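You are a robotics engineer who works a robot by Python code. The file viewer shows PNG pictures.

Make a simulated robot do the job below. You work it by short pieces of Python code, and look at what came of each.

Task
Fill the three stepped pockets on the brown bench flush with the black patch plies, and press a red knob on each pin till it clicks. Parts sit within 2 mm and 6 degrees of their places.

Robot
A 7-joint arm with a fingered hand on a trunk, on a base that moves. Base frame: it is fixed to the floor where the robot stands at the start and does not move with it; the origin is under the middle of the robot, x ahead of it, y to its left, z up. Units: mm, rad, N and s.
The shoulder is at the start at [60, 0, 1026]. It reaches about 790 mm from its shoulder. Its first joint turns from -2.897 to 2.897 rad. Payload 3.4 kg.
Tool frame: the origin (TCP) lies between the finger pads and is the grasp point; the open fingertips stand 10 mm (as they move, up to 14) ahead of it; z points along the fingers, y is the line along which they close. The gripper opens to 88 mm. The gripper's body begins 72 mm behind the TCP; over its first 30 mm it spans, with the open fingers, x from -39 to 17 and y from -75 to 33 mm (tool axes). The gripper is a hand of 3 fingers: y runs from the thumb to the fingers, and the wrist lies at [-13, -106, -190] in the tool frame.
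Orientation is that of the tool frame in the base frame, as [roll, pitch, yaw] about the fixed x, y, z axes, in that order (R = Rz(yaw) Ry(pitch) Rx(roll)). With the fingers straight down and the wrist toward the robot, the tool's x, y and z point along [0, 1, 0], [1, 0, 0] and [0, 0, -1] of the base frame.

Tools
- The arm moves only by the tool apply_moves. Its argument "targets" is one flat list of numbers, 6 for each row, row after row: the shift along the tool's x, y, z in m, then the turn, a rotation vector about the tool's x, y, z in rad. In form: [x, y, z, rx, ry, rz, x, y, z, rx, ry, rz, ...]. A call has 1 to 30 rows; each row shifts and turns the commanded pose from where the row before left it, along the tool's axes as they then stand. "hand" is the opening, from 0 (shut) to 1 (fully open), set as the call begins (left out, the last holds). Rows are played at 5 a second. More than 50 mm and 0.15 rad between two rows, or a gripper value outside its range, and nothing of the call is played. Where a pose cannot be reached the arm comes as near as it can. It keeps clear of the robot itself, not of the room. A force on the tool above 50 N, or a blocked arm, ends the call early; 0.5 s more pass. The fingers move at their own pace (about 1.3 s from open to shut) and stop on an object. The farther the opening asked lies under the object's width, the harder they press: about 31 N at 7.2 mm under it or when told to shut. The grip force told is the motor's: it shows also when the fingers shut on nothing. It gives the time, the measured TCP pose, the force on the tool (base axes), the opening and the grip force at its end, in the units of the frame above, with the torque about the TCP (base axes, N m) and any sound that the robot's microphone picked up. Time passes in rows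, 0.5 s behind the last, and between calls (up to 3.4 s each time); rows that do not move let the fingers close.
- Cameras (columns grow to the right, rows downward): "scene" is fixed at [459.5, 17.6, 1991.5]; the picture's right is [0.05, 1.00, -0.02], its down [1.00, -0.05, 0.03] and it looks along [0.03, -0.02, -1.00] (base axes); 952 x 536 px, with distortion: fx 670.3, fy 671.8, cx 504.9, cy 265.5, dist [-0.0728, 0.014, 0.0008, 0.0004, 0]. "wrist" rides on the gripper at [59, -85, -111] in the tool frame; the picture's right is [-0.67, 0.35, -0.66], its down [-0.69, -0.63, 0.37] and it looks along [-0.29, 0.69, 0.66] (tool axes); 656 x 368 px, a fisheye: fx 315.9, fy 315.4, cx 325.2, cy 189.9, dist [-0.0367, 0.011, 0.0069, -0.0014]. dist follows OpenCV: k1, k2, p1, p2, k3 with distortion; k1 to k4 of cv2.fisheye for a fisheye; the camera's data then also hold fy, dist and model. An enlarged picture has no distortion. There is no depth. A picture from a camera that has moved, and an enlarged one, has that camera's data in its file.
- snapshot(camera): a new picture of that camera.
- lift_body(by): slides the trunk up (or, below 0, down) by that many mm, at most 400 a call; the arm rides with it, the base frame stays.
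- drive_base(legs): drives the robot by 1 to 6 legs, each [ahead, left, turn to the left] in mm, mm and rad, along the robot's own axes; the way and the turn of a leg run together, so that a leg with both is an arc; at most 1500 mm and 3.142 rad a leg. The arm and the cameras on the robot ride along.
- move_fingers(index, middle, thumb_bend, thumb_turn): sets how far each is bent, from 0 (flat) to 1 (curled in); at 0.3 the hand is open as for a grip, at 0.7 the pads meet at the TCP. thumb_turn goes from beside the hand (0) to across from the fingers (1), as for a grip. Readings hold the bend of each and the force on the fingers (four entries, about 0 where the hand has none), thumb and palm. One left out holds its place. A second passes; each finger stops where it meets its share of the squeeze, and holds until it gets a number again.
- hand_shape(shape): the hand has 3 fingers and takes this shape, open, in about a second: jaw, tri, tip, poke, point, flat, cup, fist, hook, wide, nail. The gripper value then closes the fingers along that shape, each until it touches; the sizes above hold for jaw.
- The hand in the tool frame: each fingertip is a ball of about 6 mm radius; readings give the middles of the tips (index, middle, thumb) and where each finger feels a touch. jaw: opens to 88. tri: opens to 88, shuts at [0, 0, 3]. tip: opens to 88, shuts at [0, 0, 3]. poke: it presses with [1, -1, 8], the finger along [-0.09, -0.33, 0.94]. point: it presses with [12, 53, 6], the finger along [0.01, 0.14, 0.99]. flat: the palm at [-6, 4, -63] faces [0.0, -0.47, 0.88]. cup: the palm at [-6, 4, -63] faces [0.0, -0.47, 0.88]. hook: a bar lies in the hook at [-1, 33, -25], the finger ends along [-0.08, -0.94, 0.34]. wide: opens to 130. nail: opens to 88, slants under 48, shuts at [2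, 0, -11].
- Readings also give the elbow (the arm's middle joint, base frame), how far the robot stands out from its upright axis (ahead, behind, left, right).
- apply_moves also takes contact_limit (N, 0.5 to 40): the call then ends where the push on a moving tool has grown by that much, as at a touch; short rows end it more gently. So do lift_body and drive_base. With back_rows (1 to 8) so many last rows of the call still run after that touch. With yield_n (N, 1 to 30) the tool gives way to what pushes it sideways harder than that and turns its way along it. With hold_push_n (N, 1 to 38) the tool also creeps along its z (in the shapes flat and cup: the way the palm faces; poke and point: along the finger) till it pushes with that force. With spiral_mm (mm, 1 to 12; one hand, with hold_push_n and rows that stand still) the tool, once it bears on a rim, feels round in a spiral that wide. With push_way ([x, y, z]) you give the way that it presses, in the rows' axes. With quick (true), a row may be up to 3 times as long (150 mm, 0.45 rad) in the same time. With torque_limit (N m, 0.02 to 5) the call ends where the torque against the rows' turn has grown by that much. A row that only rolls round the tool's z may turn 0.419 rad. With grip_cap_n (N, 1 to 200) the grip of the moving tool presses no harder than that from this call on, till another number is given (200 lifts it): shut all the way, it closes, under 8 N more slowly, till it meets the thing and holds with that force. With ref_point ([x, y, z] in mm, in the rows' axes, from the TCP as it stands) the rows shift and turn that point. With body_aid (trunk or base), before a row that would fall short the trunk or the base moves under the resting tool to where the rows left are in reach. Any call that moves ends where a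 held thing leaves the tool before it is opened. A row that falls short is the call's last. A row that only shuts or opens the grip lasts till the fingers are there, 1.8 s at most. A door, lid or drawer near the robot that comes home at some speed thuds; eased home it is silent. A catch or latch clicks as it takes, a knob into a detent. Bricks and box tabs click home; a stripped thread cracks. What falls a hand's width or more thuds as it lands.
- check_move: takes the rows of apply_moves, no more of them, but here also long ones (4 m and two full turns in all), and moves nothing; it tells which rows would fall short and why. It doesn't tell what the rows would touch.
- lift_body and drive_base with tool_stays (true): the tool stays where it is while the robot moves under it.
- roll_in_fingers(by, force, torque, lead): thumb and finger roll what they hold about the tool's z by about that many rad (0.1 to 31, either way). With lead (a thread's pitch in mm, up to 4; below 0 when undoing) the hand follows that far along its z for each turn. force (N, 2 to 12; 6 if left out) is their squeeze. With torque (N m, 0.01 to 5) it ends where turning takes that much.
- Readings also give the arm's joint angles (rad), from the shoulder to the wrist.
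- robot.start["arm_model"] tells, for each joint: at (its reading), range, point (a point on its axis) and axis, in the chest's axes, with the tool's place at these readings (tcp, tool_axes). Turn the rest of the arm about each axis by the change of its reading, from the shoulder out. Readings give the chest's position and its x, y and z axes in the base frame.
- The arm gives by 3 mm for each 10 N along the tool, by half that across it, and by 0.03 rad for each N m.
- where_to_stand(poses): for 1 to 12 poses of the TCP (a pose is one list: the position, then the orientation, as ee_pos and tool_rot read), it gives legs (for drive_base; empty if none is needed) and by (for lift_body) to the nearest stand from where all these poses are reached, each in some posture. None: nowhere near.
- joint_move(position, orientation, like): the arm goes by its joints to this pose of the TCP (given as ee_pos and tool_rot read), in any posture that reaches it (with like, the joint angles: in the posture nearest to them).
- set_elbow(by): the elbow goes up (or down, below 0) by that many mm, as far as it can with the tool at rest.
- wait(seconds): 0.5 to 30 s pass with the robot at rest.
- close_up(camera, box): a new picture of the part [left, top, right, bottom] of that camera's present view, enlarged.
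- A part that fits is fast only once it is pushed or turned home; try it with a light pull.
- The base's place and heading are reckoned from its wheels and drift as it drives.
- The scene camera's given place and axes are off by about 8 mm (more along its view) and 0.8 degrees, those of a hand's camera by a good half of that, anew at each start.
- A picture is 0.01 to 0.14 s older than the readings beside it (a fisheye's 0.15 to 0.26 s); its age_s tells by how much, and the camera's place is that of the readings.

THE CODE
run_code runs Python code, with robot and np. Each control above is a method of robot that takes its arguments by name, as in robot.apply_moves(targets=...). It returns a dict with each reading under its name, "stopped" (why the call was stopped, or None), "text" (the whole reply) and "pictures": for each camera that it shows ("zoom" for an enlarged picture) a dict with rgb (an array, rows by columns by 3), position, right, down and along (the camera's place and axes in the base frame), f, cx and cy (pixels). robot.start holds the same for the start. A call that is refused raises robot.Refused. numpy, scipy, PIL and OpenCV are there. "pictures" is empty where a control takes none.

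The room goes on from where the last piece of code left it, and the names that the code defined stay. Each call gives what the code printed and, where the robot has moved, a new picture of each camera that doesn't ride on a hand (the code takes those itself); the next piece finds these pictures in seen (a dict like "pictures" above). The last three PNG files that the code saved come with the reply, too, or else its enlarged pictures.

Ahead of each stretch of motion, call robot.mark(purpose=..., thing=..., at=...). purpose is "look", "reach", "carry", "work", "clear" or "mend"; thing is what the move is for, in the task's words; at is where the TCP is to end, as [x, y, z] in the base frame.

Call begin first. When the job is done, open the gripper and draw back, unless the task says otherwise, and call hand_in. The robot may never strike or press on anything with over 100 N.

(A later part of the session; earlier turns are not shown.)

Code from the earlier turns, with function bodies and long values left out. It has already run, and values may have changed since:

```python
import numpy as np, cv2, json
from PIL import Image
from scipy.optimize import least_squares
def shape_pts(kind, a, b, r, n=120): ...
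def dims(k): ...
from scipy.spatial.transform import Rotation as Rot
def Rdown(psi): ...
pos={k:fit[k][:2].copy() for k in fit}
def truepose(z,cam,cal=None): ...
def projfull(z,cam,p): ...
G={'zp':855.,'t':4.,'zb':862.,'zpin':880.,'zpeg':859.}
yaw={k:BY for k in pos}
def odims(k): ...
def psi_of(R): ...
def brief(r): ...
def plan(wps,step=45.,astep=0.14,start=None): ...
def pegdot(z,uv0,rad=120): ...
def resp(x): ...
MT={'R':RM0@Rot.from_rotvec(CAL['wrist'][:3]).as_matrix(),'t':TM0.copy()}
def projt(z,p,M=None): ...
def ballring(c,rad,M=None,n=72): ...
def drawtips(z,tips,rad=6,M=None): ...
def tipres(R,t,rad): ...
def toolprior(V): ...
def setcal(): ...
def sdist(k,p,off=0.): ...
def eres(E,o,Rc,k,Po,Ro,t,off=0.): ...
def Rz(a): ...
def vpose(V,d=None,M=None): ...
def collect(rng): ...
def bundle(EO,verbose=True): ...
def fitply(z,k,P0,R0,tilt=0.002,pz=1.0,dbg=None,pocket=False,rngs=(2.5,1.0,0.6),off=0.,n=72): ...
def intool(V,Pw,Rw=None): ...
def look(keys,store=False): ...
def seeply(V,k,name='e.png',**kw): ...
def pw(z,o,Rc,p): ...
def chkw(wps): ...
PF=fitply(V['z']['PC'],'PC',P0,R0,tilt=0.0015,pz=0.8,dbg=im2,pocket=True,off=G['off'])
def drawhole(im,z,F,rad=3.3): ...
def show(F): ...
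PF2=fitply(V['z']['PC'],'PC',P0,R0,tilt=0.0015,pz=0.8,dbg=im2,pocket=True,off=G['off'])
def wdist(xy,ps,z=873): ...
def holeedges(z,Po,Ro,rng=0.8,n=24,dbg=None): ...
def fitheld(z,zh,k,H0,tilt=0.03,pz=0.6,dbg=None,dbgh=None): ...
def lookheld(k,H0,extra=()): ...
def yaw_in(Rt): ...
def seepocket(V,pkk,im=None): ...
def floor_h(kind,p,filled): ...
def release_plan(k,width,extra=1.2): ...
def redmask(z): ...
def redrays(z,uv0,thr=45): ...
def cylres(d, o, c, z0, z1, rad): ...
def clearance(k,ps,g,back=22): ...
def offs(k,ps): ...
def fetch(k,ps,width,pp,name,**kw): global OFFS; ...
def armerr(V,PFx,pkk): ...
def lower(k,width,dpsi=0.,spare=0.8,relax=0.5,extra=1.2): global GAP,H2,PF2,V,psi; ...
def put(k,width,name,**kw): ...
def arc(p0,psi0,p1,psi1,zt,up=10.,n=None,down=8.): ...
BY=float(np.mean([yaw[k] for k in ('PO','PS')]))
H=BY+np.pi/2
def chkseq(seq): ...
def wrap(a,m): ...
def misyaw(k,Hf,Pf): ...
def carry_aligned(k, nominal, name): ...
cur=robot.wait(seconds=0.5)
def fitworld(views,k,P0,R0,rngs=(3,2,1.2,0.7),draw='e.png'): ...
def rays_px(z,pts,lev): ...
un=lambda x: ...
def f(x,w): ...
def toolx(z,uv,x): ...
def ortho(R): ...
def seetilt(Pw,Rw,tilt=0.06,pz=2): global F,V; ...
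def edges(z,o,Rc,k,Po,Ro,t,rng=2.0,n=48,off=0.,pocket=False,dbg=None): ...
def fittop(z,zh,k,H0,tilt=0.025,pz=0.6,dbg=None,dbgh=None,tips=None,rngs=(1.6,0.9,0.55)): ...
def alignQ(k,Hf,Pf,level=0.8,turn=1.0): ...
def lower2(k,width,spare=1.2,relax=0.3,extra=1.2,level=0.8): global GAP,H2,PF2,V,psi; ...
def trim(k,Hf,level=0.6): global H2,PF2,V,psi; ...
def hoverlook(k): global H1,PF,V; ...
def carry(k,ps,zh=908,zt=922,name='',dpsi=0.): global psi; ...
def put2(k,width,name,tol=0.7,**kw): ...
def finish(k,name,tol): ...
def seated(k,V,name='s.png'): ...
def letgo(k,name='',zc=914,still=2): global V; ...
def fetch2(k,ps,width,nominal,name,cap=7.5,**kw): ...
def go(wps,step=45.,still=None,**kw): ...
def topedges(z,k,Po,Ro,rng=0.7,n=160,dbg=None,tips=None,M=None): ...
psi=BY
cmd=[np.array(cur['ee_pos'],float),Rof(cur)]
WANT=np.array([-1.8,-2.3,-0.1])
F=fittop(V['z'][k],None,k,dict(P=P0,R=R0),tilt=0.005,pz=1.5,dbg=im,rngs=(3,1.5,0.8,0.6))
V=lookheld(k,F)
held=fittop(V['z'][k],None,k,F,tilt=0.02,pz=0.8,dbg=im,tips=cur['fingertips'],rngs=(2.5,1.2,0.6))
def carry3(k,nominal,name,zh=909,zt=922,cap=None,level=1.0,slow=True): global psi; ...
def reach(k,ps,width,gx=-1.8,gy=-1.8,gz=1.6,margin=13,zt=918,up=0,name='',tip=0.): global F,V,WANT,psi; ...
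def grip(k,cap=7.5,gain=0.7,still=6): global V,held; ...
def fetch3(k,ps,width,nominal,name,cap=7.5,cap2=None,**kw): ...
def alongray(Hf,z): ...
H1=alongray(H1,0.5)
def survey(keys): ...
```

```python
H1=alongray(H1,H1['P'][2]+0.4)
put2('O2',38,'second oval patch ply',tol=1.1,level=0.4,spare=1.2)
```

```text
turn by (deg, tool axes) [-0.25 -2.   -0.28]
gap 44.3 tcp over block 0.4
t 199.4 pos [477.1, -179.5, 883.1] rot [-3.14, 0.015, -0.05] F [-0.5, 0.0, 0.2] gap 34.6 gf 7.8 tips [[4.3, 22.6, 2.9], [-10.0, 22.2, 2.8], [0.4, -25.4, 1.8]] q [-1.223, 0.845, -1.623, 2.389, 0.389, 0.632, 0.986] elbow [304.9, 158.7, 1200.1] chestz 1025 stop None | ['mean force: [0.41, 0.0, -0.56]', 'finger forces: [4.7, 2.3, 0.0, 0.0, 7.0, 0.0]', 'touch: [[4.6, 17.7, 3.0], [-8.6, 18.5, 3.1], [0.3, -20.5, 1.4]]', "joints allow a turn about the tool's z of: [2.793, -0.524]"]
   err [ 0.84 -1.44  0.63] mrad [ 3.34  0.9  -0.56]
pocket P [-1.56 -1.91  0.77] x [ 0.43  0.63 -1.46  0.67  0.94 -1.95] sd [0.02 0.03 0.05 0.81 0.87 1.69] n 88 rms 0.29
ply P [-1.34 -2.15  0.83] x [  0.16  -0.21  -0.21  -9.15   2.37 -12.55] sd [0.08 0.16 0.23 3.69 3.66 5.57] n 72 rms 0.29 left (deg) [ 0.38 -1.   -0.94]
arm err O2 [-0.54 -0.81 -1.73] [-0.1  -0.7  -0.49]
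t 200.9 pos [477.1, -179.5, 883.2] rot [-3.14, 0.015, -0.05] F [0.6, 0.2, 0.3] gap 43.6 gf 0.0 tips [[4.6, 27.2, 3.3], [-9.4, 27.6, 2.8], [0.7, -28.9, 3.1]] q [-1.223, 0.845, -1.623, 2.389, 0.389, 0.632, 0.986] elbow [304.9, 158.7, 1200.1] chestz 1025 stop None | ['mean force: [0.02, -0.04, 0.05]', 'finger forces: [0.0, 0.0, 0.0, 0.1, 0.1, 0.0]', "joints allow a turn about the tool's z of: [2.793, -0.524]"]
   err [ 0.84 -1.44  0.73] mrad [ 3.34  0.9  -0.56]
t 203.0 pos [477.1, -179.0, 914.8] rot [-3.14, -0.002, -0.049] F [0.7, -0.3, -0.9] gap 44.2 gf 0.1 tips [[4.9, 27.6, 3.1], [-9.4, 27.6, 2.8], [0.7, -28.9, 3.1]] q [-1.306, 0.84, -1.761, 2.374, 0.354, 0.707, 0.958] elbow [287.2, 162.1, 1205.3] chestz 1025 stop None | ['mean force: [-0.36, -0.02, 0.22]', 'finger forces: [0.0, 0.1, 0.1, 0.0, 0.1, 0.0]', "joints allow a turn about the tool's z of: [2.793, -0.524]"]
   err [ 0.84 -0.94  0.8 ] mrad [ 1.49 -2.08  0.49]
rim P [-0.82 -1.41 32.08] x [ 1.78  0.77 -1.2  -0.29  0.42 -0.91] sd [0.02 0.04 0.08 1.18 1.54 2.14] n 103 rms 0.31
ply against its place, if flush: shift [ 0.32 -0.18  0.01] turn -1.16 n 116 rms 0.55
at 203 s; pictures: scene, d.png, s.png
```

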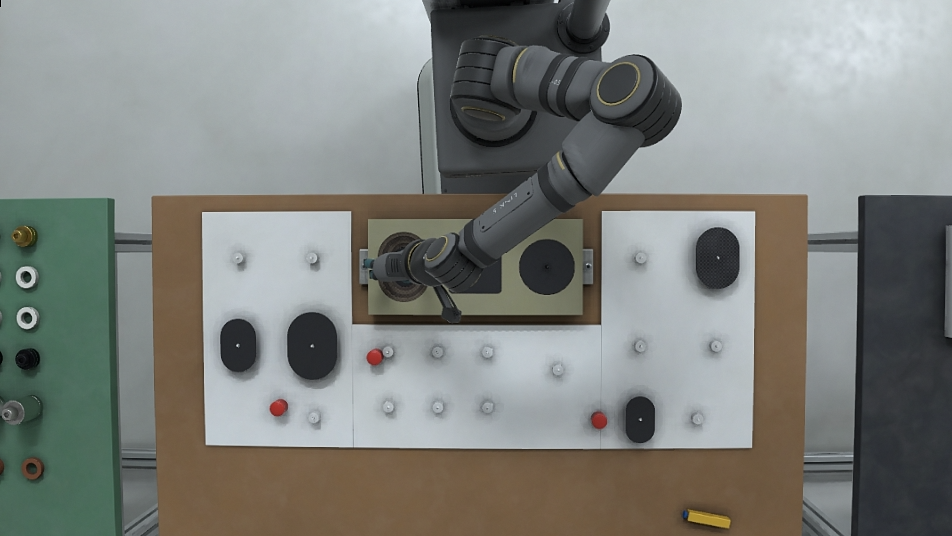

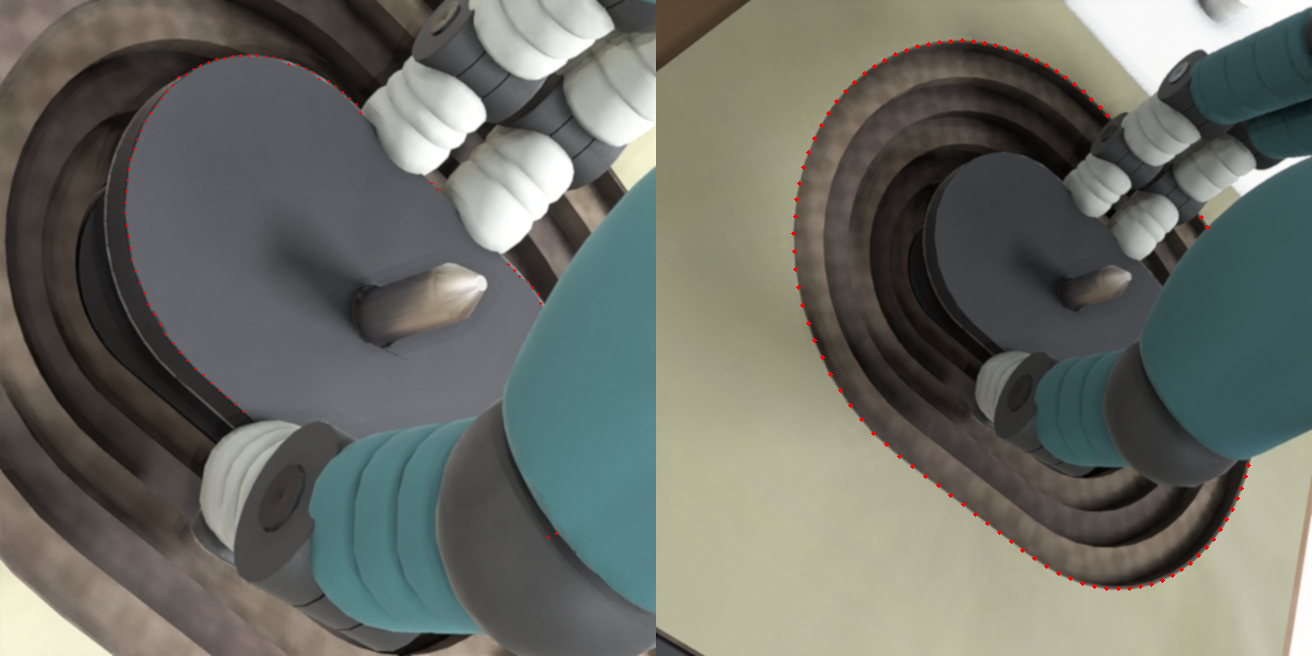

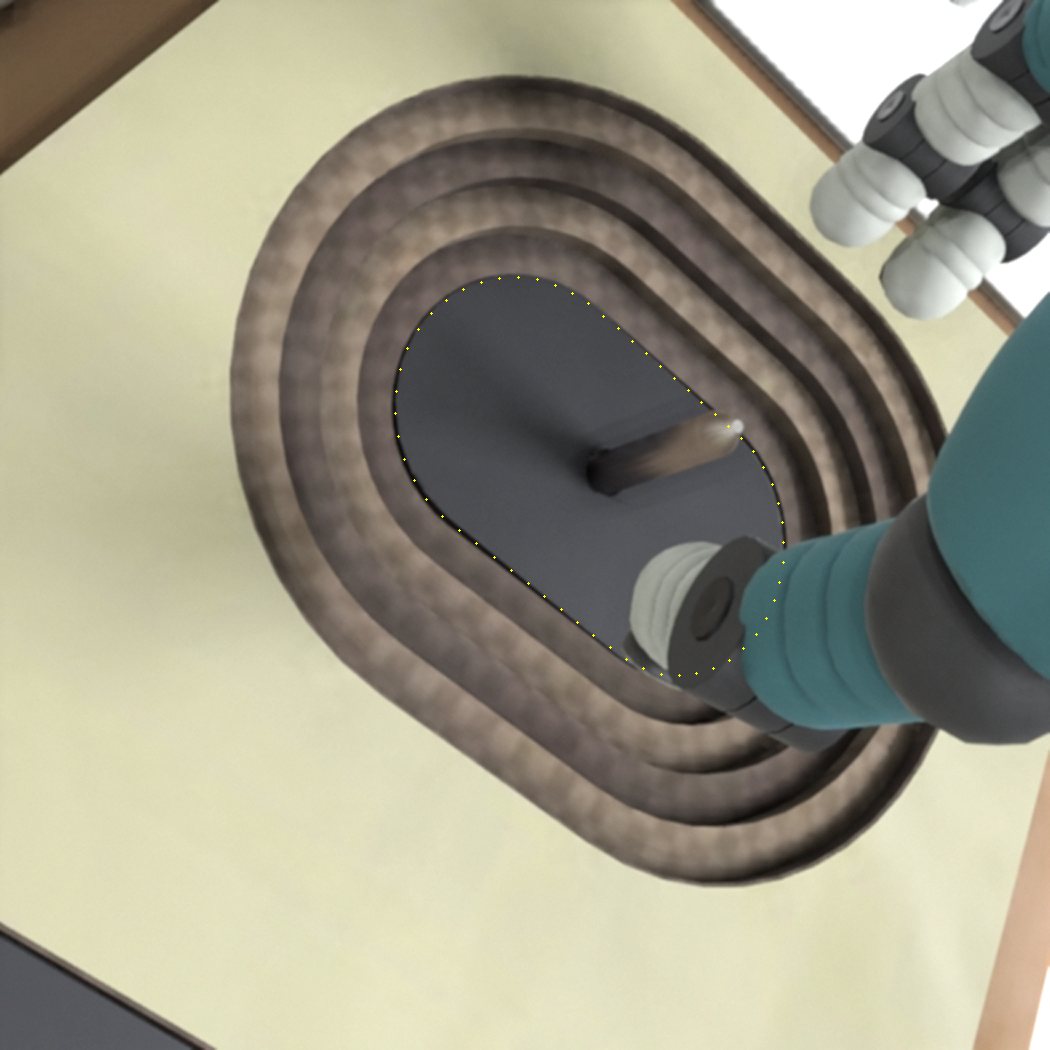

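```python
w1=arc(cmd[0],psi,np.r_[pos['O3'],873],H,918,up=0,down=10);w2=arc(np.r_[pos['O3'],873],H,np.r_[pos['PO']+[2,0],909],H,922)
seq=[x[:4] for x in w1[2::3]]+[w1[-1][:4]]+[x[:4] for x in w2[2::2]]+[w2[-1][:4],(*pos['PO'],886,H),(*pos['PO'],886,H+0.04),(*pos['PO'],886,H-0.04)]
print(len(seq),chkw(seq),wdist(pos['PO'],H,886),clearance('O3',H,93))
fetch3('O3',H,80,H,'third oval patch ply',gx=-1.2,gz=1.0)
```

```text
15 every row is in reach 242.38199052244988 ('K3', np.float64(57.0))
t 207.0 pos [757.3, 210.9, 873.0] rot [3.141, -0.007, 1.521] F [-0.8, 0.1, 0.7] gap 95.3 gf 0.1 tips [[4.6, 50.4, 1.7], [-9.9, 52.9, 2.1], [-1.0, -53.1, -0.2]] q [-0.923, 0.92, -0.766, 1.311, 0.468, 0.529, 0.283] elbow [357.2, 148.9, 1162.7] chestz 1025 stop None | ['mean force: [0.14, -0.14, -0.3]', 'finger forces: [0.0, 0.0, 0.1, 0.1, 0.1, 0.0]', "joints allow a turn about the tool's z of: [0.873, -1.571]"]
   err [0.86 0.19 0.38] mrad [ 6.96 -0.95  1.65]
sil [-1.99 -2.39  2.08] top P [-1.69 -2.73  1.8 ] x [ 0.3  -0.34 -0.28 -0.28 -0.72 -8.24] sd [0.06 0.11 0.17 1.56 1.78 1.77] n 100 rms 0.19
pose z 1.9 fused [-1.76 -2.63  1.94] to correct [-0.56 -0.83  0.94] yaw 0.02
t 210.2 pos [757.5, 211.5, 873.3] rot [-3.14, -0.007, 1.52] F [-0.8, 0.9, -0.6] gap 73.9 gf 7.4 tips [[5.1, 42.0, 3.7], [-9.1, 41.2, 3.3], [-0.3, -44.9, 2.3]] q [-0.923, 0.92, -0.766, 1.312, 0.468, 0.527, 0.283] elbow [357.6, 151.3, 1164.4] chestz 1025 stop None | ['mean force: [-0.59, 0.46, 0.17]', 'finger forces: [4.1, 2.4, 0.0, 0.1, 7.2, 0.1]', 'touch: [[3.8, 39.0, 3.4], [-8.6, 37.9, 2.4], [-0.1, -39.2, 2.3]]', "joints allow a turn about the tool's z of: [0.873, -1.571]"]
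   err [1.07 0.78 1.34] mrad [7.07 1.23 0.66]
held P [-1.91 -1.43  0.8 ] x [ 0.23 -0.21 -0.09 -1.45 -2.33 -6.57] sd [0.16 0.32 0.47 3.04 5.24 2.86] n 74 rms 0.17
in hand [-0.07  0.79  0.33]
t 215.2 pos [474.0, -174.5, 910.9] rot [-3.141, -0.005, 1.512] F [0.5, -0.6, -0.3] gap 74.8 gf 7.1 tips [[5.1, 42.0, 3.7], [-9.1, 41.2, 3.3], [-0.9, -44.9, 3.6]] q [-0.644, -0.84, -1.258, 2.508, -0.925, 0.51, 0.07] elbow [76.2, -149.9, 1206.6] chestz 1024 stop None | ['mean force: [0.02, 0.13, -0.14]', 'finger forces: [4.1, 3.2, 0.1, 0.1, 7.0, 0.0]', 'touch: [[3.9, 37.8, 1.9], [-8.9, 38.3, 3.6], [-0.7, -40.2, 1.9]]', "joints allow a turn about the tool's z of: [0.175, -3.491]"]
   err [-1.62 -0.06  1.9 ] mrad [ 5.03  0.3  -1.66]
ply P [-2.81 -2.72  0.59] x [  0.1   -1.39  -0.15  19.91 -39.63  25.98] sd [0.11 0.17 0.28 3.48 4.67 3.55] n 68 rms 0.66 nh 6
pocket P [-0.92  0.14 28.41] x [ 1.06 -0.25 -1.15 -0.22  1.54 -0.14] sd [0.02 0.03 0.07 1.17 0.97 1.73] n 81 rms 0.37
pin - hole (base) [  3.     1.88 -27.8 ] turn needed [ 3.08 -0.8   2.01]
at 215 s; pictures: scene, g.png, e.png
```

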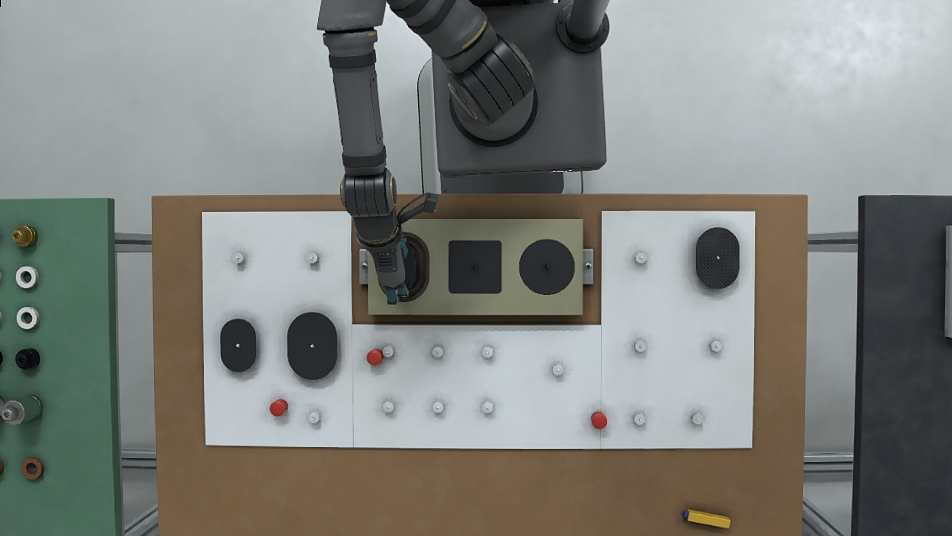

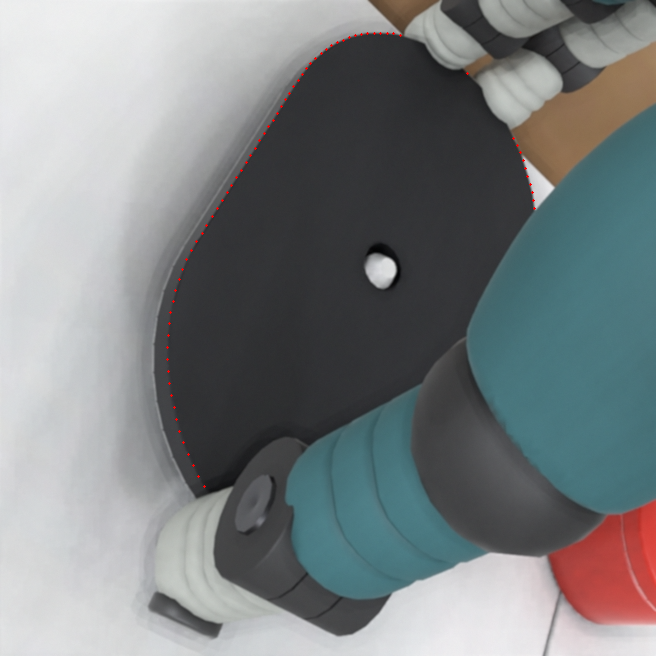

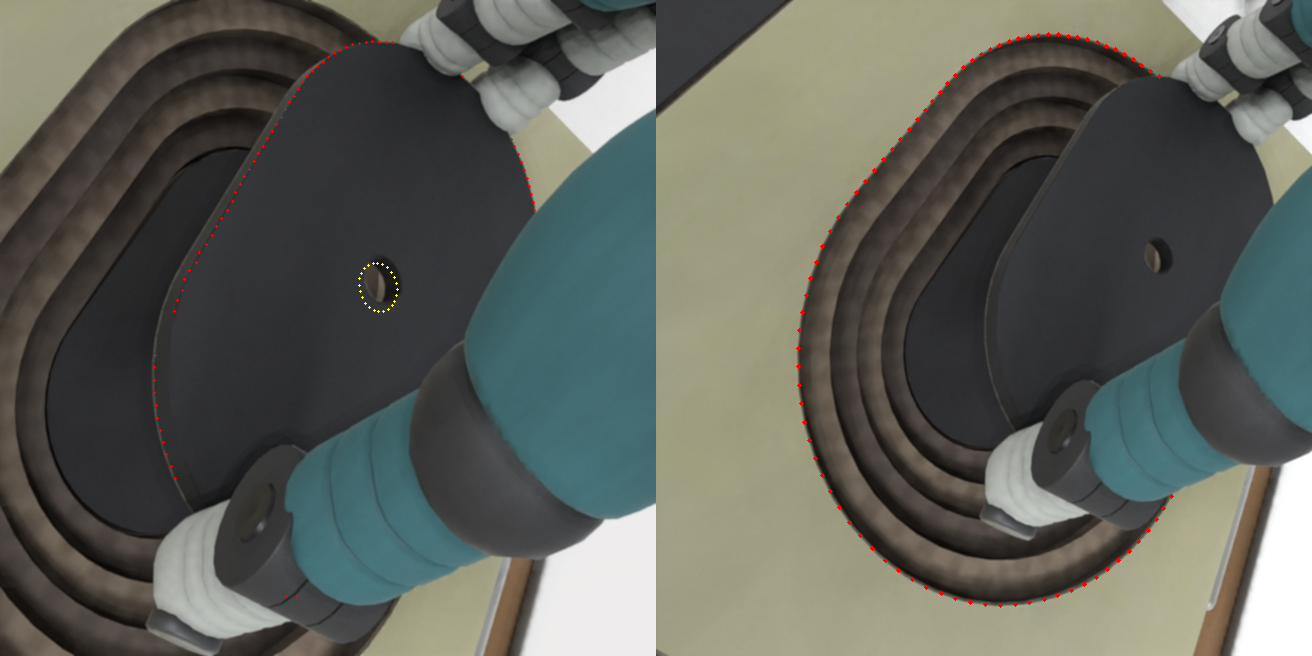

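```python
def refit(k,H0,rngs=(0.9,0.7,0.55),hole=True):
    im1=V['z'][k]['rgb'].copy();im3=V['hole']['rgb'].copy()
    Hx=fittop(V['z'][k],V['hole'] if hole else None,k,H0,dbg=im1,dbgh=im3,tips=cur['fingertips'],rngs=rngs);print('ply',show(Hx),'nh',Hx['nh']);drawhole(im1,V['z'][k],Hx)
    a,b,r_=dims(k);q,_=shape_pts('',a,b,r_-1e-6,90);im1=cv2.resize(np.clip(im1*1.8,0,255).astype(np.uint8),None,fx=1.6,fy=1.6)
    for lv,col in((0,(255,255,0)),(-3.9,(0,255,0))):
        for u,v in (projt(V['z'][k],np.c_[q,np.full(len(q),lv)]@Hx['R'].T+Hx['P'])+0.5)*1.6-0.5: cv2.circle(im1,(int(round(u)),int(round(v))),1,col,-1)
    Image.fromarray(im1).save('e.png');return Hx
H1=refit('O3',held)
print(vpose(V)[3]@(PF['P']-H1['P']),np.degrees(alignQ('O3',H1,PF)[1]))
```

```text
ply P [-1.87 -2.64 -0.01] x [  0.04  -1.21  -0.81 -43.73 -16.07  30.11] sd [0.14 0.23 0.36 4.93 4.8  5.18] n 61 rms 0.60 nh 6
[  2.87   0.94 -28.41] [0.99 2.95 1.67]
at 215 s; pictures: e.png
```

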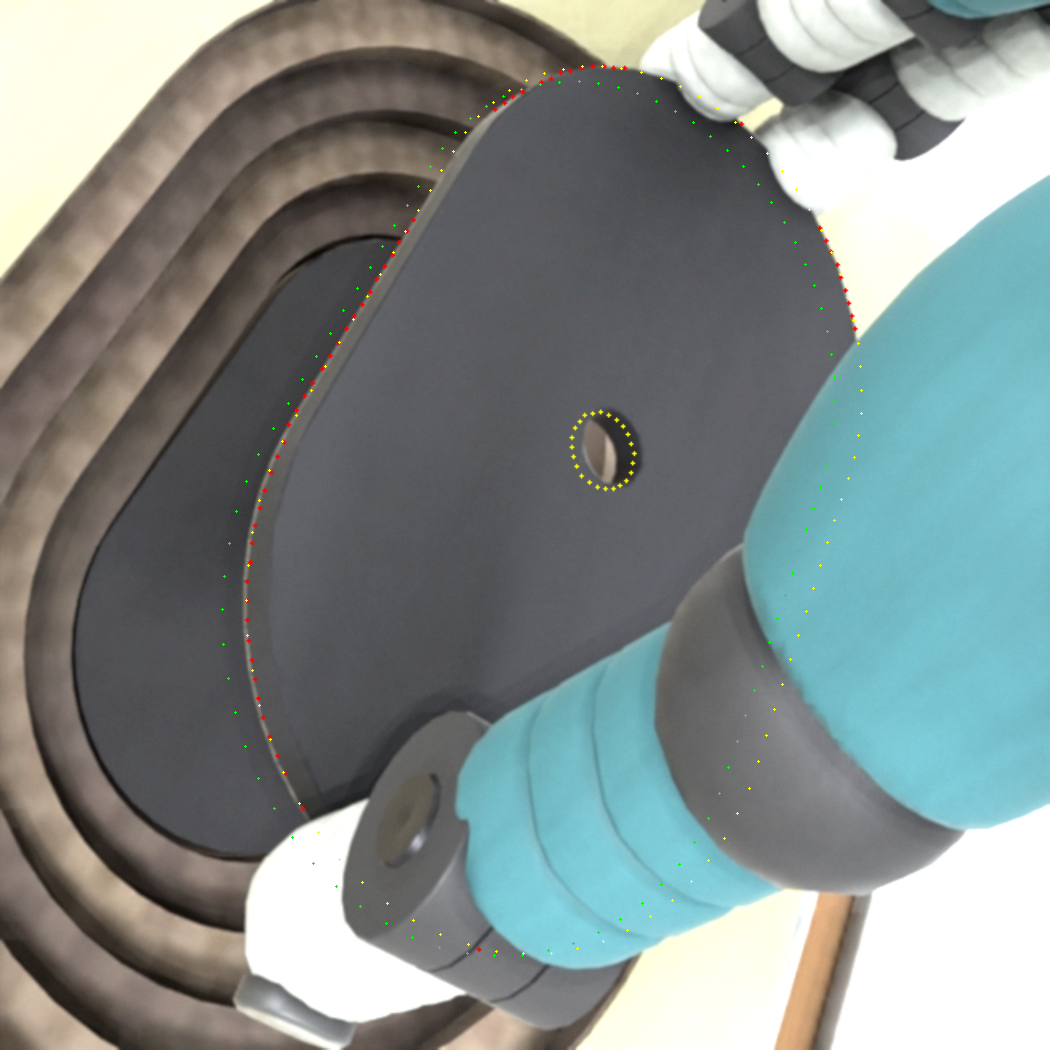

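```python
def manualfit(k,z,H0,top,bot,hole,sc=1.6):
    cv=lambda P_:(np.array(P_,float)+0.5)/sc-0.5
    E=np.vstack([rays_px(z,cv(top),0),rays_px(z,cv(bot),1)]);Eh=rays_px(z,cv(hole),0)[:,:3]
    o,Rc=MT['t'],MT['R'];un=lambda x:(H0['P']+x[:3],H0['R']@Rot.from_rotvec(x[3:]/1000).as_matrix())
    def f(x):
        Po,Ro=un(x);oc=Ro.T@(o-Po);d=Eh@(Ro.T@Rc).T;p=oc[:2]+d[:,:2]*(-oc[2]/d[:,2])[:,None]
        return np.r_[eres(E,o,Rc,k,Po,Ro,G['t'])/1.2e-3,(np.linalg.norm(p,axis=1)-3.5)/0.15,x[2]/0.7,x[3:]/100]
    s=least_squares(f,np.zeros(6),loss='soft_l1');Pp,Rp=un(s.x);print('manual',Pp,s.x,np.std(s.fun));return dict(P=Pp,R=Rp)
Hm=manualfit('O3',V['z']['O3'],held,[(490,122),(440,195),(350,345),(310,415),(283,490),(272,570),(274,650),(290,725),(318,795),(560,70),(600,66),(640,70),(742,124),(822,232),(845,285),(856,330)],
 [(410,222),(350,322),(300,405),(262,495),(245,585),(249,670),(269,740),(301,808)],[(582,440),(605,407),(641,452),(615,489)])
H1=refit('O3',Hm,rngs=(0.45,0.4))
print(vpose(V)[3]@(PF['P']-H1['P']),np.degrees(alignQ('O3',H1,PF)[1]),np.degrees(alignQ('O3',Hm,PF)[1]))
```

```text
manual [-2.98 -1.21  0.6 ] [-1.07  0.22 -0.2  -9.81 -6.63 27.54] 0.8402807848927528
ply P [-3.28 -0.95  1.3 ] x [ -0.3    0.26   0.7    9.68 -14.08  -0.37] sd [0.1  0.17 0.24 3.39 3.22 2.84] n 71 rms 0.57 nh 21
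[  1.26   2.44 -27.09] [1.24 0.44 1.51] [0.44 1.01 1.52]
at 215 s; pictures: e.png
```

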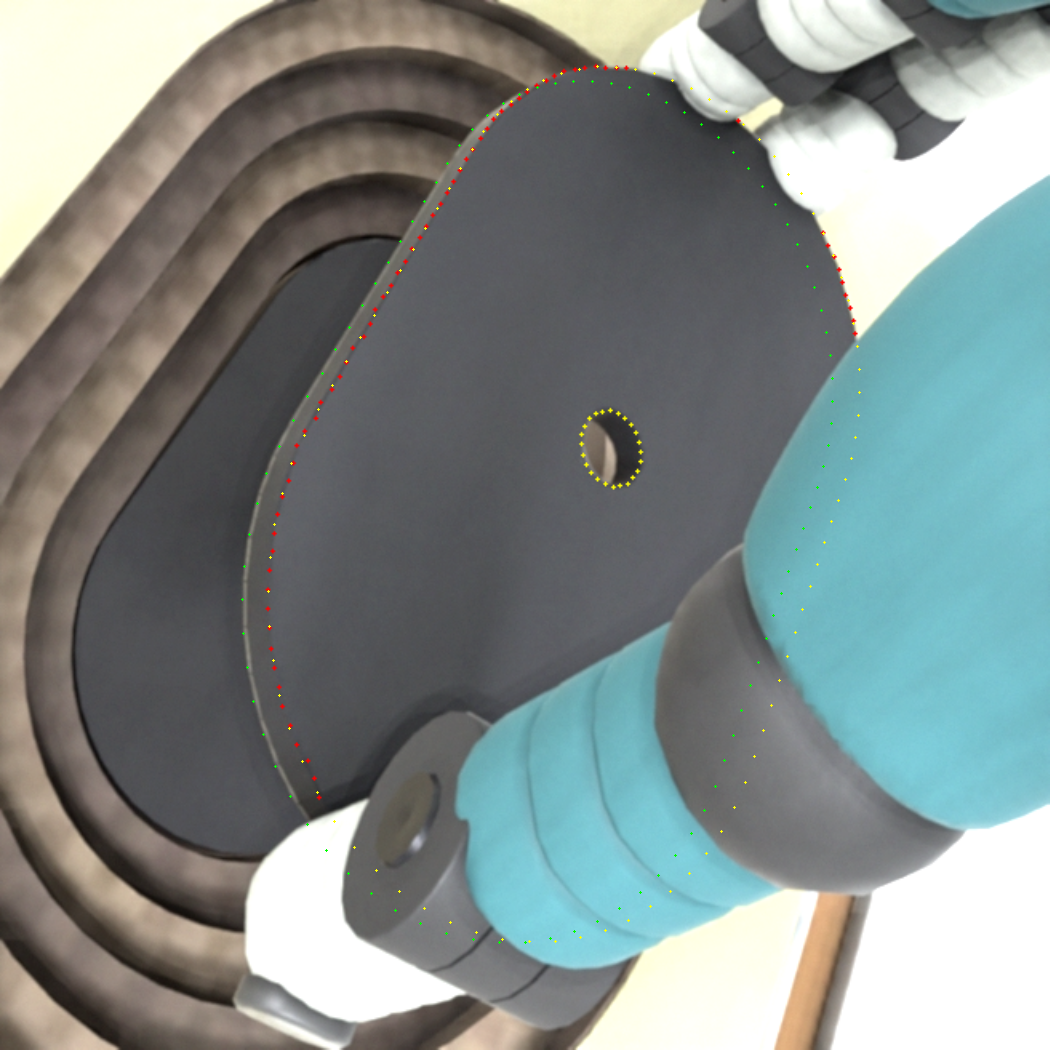

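```python
import inspect
print(H1 if not isinstance(H1,dict) else {k:(v if np.size(v)<10 else '...') for k,v in H1.items()})
print(cmd)
```

```text
{'P': array([-3.28, -0.95,  1.3 ]), 'R': array([[ 0.03,  1.  ,  0.01],
       [ 1.  , -0.03, -0.02],
       [-0.02,  0.01, -1.  ]]), 'sd': array([0.1 , 0.17, 0.24, 3.39, 3.22, 2.84]), 'n': 71, 'nh': 21, 'rms': np.float64(0.5696557444677026), 'x': array([ -0.3 ,   0.26,   0.7 ,   9.68, -14.08,  -0.37])}
[array([ 475.62, -174.44,  909.  ]), array([[ 0.06,  1.  ,  0.  ],
       [ 1.  , -0.06, -0.  ],
       [-0.  ,  0.  , -1.  ]])]
at 215 s; pictures: none, as the robot has not moved
```

```python
H1=alongray(H1,0.9)
r=lower2('O3',80,level=0.4,spare=1.2)
print(PF2['P']-H1['P'])
```

```text
turn by (deg, tool axes) [1.24 0.44 1.51]
gap 84.9 tcp over block 5.4
t 217.0 pos [475.3, -173.7, 887.5] rot [-3.134, -0.007, 1.487] F [-1.8, 0.5, 0.0] gap 75.6 gf 8.0 tips [[4.6, 40.9, 3.6], [-9.1, 41.2, 3.3], [-0.7, -44.5, 2.9]] q [-0.684, -0.738, -1.344, 2.536, -0.963, 0.386, 0.133] elbow [94.7, -145.2, 1224.1] chestz 1024 stop None | ['mean force: [-0.17, -0.45, -0.34]', 'finger forces: [3.6, 2.7, 0.1, 0.0, 6.4, 0.1]', 'touch: [[4.5, 37.8, 1.9], [-8.3, 37.4, 3.1], [-0.5, -40.3, 3.0]]', "joints allow a turn about the tool's z of: [0.0, -3.491]"]
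   err [-1.42 -1.11  0.08] mrad [ 3.96 -1.41 -0.32]
pocket P [-3.69 -1.37  5.41] x [-0.22 -0.38 -0.94  0.24  2.   -0.22] sd [0.02 0.03 0.06 0.99 0.85 1.62] n 79 rms 0.39
ply P [-3.28 -1.67  1.13] x [-0.22 -0.44  0.23  3.34 -0.06 -1.31] sd [0.1  0.18 0.25 3.46 3.33 2.69] n 72 rms 0.52 left (deg) [ 0.81  0.23 -0.05]
arm err O3 [-1.06 -1.55  0.66] [-0.32 -0.65 -0.75]
[-0.64 -0.14  4.51]
at 217 s; pictures: scene, d.png
```

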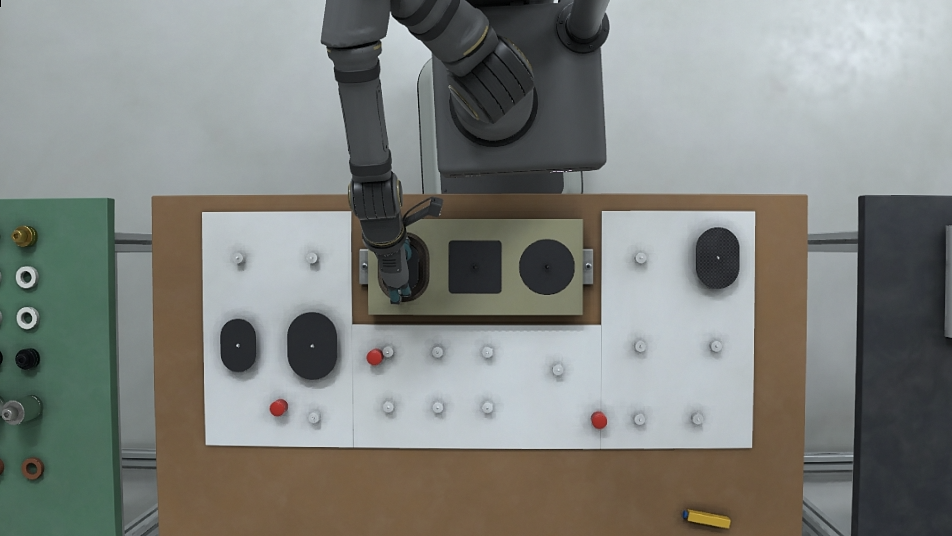

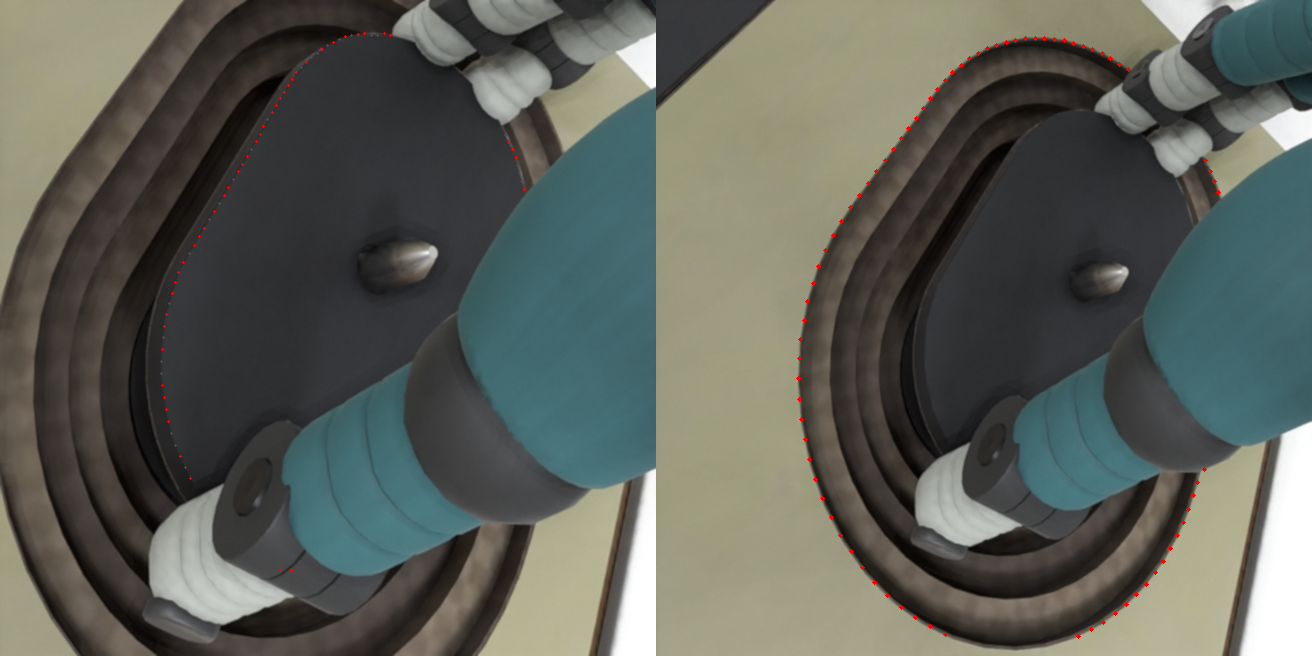

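```python
finish('O3','third oval patch ply',1.0)
```

```text
t 218.6 pos [475.5, -173.7, 887.6] rot [-3.135, -0.005, 1.487] F [0.3, 0.3, 0.7] gap 84.2 gf 0.0 tips [[5.5, 47.9, 2.5], [-9.8, 47.9, 2.6], [-0.2, -49.6, 2.2]] q [-0.684, -0.738, -1.344, 2.536, -0.963, 0.386, 0.133] elbow [94.7, -145.2, 1224.1] chestz 1024 stop None | ['mean force: [-0.16, 0.09, -0.03]', 'finger forces: [0.0, 0.1, 0.0, 0.1, 0.0, 0.1]', "joints allow a turn about the tool's z of: [0.0, -3.491]"]
   err [-1.22 -1.11  0.18] mrad [ 1.88 -2.24 -0.33]
t 219.9 pos [476.6, -173.4, 914.6] rot [3.137, -0.005, 1.484] F [0.8, -0.2, 1.2] gap 84.2 gf 0.0 tips [[5.5, 47.9, 2.5], [-9.8, 47.9, 2.6], [-0.2, -49.6, 2.2]] q [-0.632, -0.826, -1.23, 2.517, -0.937, 0.504, 0.122] elbow [75.0, -147.4, 1209.5] chestz 1024 stop None | ['mean force: [-0.21, 0.02, 0.23]', 'finger forces: [0.0, 0.0, 0.0, 0.1, 0.1, 0.0]', "joints allow a turn about the tool's z of: [0.175, -3.491]"]
   err [-0.12 -0.81  0.6 ] mrad [ 4.59 -5.   -3.33]
rim P [-4.05 -1.39 31.58] x [-0.03  0.34 -0.96  1.02  3.28 -2.49] sd [0.03 0.03 0.09 1.46 1.17 2.  ] n 98 rms 0.34
ply against its place, if flush: shift [0.53 0.17 0.02] turn 0.82 n 123 rms 0.99
at 220 s; pictures: scene, s.png
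```

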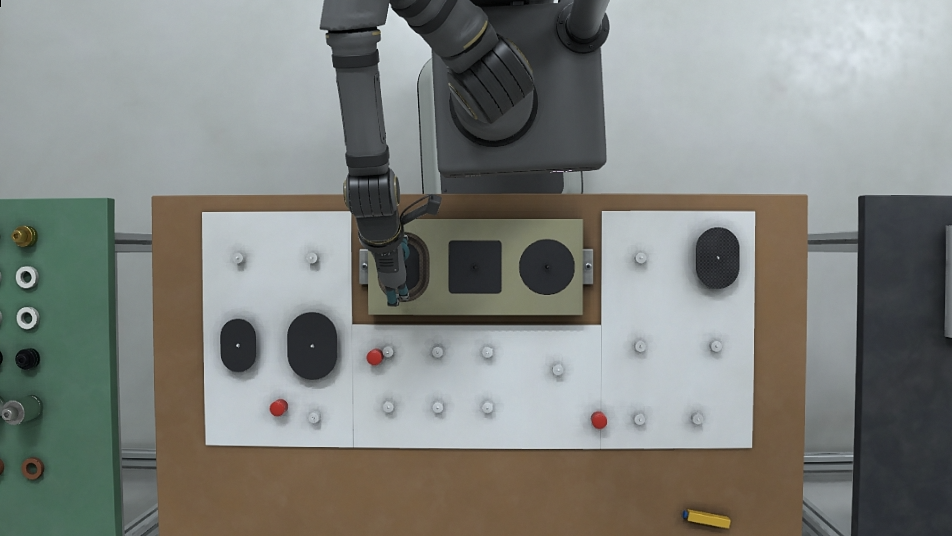

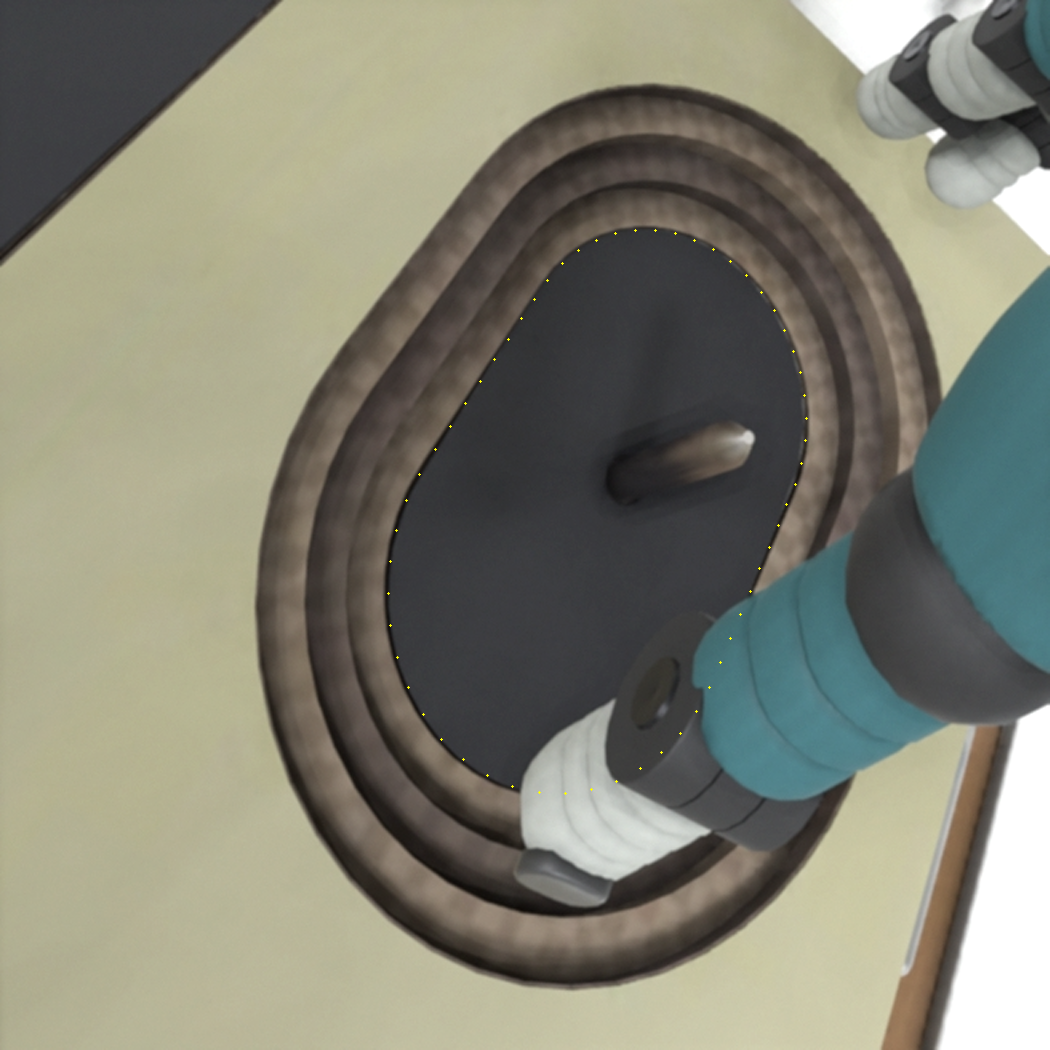

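```python
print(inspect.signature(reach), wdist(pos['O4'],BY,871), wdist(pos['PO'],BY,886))
fetch3('O4',BY,62,BY,'fourth oval patch ply',gz=1.6)
```

```text
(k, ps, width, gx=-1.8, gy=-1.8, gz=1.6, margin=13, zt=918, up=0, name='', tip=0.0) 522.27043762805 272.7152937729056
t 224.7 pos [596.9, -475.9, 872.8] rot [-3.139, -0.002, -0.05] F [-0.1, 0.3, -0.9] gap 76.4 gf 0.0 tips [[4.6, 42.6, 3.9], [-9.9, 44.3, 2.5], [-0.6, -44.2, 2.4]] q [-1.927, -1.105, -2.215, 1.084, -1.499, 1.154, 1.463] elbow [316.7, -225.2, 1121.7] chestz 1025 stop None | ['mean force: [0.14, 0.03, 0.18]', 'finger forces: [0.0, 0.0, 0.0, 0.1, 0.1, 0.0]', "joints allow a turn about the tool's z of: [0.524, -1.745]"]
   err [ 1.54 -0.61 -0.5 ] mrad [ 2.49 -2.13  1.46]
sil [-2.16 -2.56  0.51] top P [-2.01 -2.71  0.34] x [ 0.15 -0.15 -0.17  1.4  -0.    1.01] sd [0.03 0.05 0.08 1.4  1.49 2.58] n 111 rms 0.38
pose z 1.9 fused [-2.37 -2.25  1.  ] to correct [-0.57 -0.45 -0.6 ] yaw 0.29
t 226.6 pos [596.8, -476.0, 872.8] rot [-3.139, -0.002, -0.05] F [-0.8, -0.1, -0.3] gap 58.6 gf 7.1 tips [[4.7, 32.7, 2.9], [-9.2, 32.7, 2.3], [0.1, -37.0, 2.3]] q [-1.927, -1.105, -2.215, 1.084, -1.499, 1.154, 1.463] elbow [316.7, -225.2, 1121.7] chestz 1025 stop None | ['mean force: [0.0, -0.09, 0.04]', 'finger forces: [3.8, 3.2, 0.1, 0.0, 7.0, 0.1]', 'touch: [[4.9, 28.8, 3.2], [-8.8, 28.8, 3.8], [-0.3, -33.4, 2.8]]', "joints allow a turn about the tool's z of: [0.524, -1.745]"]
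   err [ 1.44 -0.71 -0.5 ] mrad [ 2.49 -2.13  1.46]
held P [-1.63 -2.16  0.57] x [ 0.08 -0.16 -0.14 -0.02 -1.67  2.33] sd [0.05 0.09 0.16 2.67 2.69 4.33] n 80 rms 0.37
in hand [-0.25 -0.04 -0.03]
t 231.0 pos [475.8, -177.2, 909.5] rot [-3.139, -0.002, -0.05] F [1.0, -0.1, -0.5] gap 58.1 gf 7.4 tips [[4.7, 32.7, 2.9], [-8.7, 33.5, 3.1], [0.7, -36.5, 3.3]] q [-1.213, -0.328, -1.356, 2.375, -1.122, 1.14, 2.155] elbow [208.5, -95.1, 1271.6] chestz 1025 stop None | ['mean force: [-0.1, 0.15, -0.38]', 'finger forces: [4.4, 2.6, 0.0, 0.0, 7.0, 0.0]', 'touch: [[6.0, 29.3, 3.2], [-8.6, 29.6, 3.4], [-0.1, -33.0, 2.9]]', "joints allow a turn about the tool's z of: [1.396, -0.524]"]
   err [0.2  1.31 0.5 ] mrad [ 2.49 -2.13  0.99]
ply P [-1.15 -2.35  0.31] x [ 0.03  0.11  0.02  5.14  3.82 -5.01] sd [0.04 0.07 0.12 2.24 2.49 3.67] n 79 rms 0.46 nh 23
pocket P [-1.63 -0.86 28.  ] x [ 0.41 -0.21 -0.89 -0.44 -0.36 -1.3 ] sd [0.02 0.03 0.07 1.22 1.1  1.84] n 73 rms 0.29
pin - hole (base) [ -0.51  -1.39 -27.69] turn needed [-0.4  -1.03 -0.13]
at 231 s; pictures: scene, g.png, e.png
```

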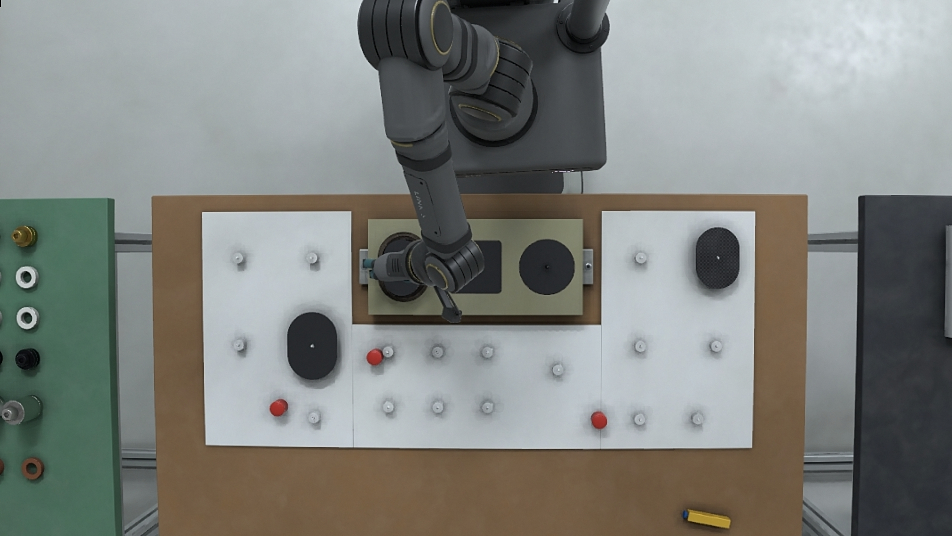

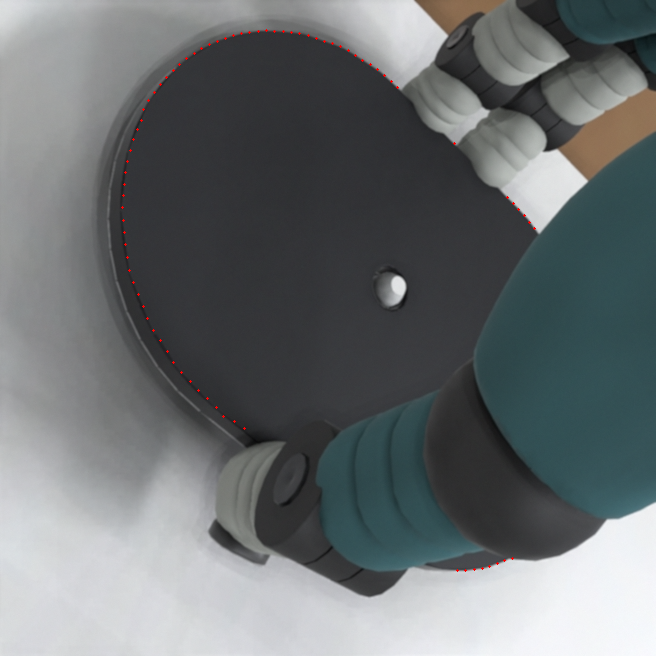

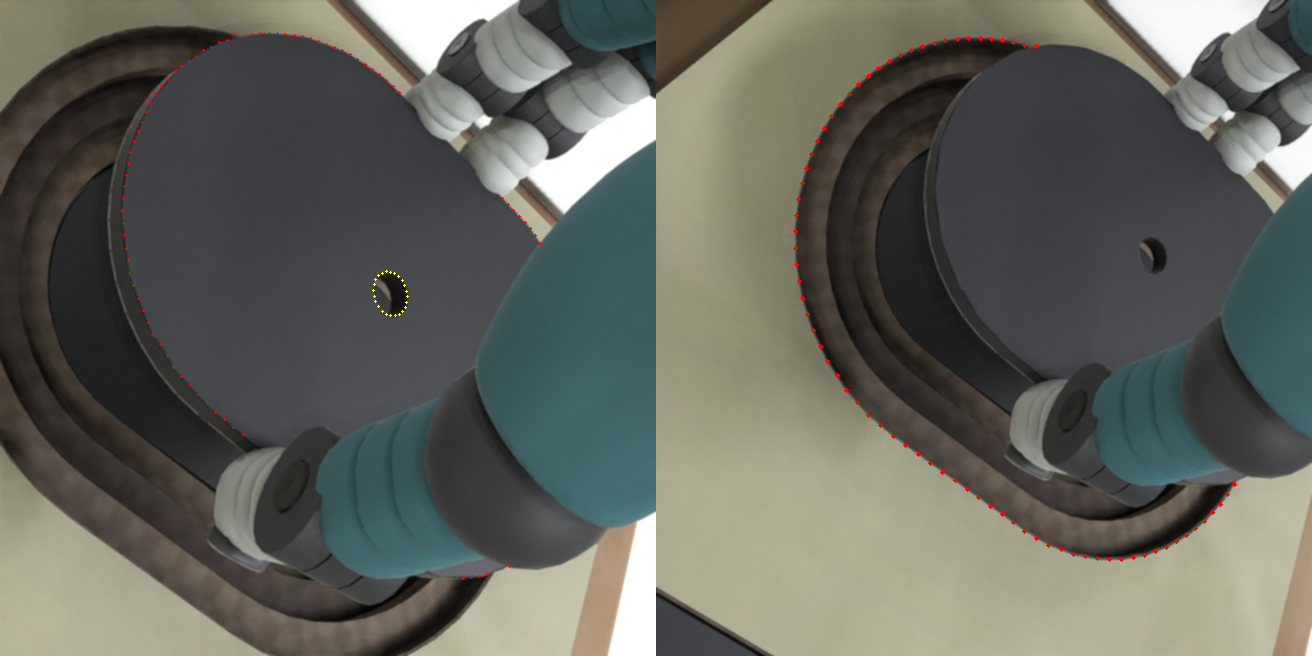

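```python
put2('O4',62,'fourth oval patch ply',tol=0.9,level=0.4,spare=1.2)
```

```text
turn by (deg, tool axes) [-0.4  -1.03 -0.13]
gap 69.1 tcp over block 8.9
t 232.7 pos [475.5, -179.6, 893.4] rot [-3.139, -0.002, -0.05] F [-0.4, 0.2, -0.4] gap 58.1 gf 7.4 tips [[4.7, 32.7, 2.9], [-8.7, 33.5, 3.1], [0.7, -36.5, 3.3]] q [-1.344, -0.283, -1.511, 2.396, -1.138, 1.065, 2.199] elbow [223.2, -89.6, 1272.9] chestz 1025 stop None | ['mean force: [-0.16, 0.11, -0.26]', 'finger forces: [4.4, 2.6, 0.0, 0.1, 7.0, 0.0]', 'touch: [[4.5, 29.1, 2.7], [-8.3, 28.8, 3.3], [1.7, -33.0, 3.6]]', "joints allow a turn about the tool's z of: [1.396, -0.349]"]
   err [ 0.43 -0.06  2.49] mrad [ 2.49 -2.13 -1.28]
pocket P [-1.01 -1.85  9.73] x [ 0.4   0.42 -1.7   0.41  0.62 -1.39] sd [0.02 0.03 0.05 0.84 0.98 1.72] n 87 rms 0.32
ply P [-1.12 -2.31  0.21] x [ 0.03  0.04 -0.11 -7.13  2.62 -3.33] sd [0.05 0.09 0.16 2.69 2.61 4.46] n 79 rms 0.40 left (deg) [ 0.06 -0.93 -0.3 ]
arm err O4 [0.62 0.72 0.25] [0.52 0.85 0.07]
t 234.1 pos [475.5, -179.6, 893.5] rot [-3.139, -0.002, -0.05] F [-0.2, -0.2, 0.6] gap 69.5 gf 0.0 tips [[4.8, 40.3, 4.1], [-9.3, 40.0, 3.3], [-0.2, -40.6, 3.2]] q [-1.342, -0.283, -1.511, 2.396, -1.138, 1.066, 2.197] elbow [223.2, -89.6, 1272.9] chestz 1025 stop None | ['mean force: [0.03, 0.21, -0.02]', 'finger forces: [0.0, 0.0, 0.0, 0.1, 0.0, 0.0]', "joints allow a turn about the tool's z of: [1.396, -0.349]"]
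   err [ 0.43 -0.06  2.59] mrad [ 2.49 -2.13 -1.28]
t 235.4 pos [476.5, -179.7, 914.8] rot [-3.139, -0.002, -0.05] F [0.9, 0.1, 0.0] gap 69.5 gf 0.0 tips [[4.8, 40.3, 4.1], [-9.3, 40.0, 3.3], [-0.2, -40.6, 3.2]] q [-1.18, -0.335, -1.326, 2.37, -1.122, 1.148, 2.14] elbow [205.9, -96.1, 1273.0] chestz 1025 stop None | ['mean force: [-0.15, -0.1, 0.44]', 'finger forces: [0.0, 0.0, 0.1, 0.1, 0.1, 0.0]', "joints allow a turn about the tool's z of: [1.571, -0.524]"]
   err [ 1.43 -0.16  0.8 ] mrad [ 2.49 -2.13 -1.28]
rim P [-1.52 -3.25 32.3 ] x [ 1.2  -0.09 -1.32 -0.12  1.05  0.06] sd [0.02 0.03 0.08 1.21 1.54 2.08] n 103 rms 0.31
ply against its place, if flush: shift [-0.15 -0.09  0.  ] turn -0.67 n 121 rms 0.51
at 235 s; pictures: scene, d.png, s.png
```

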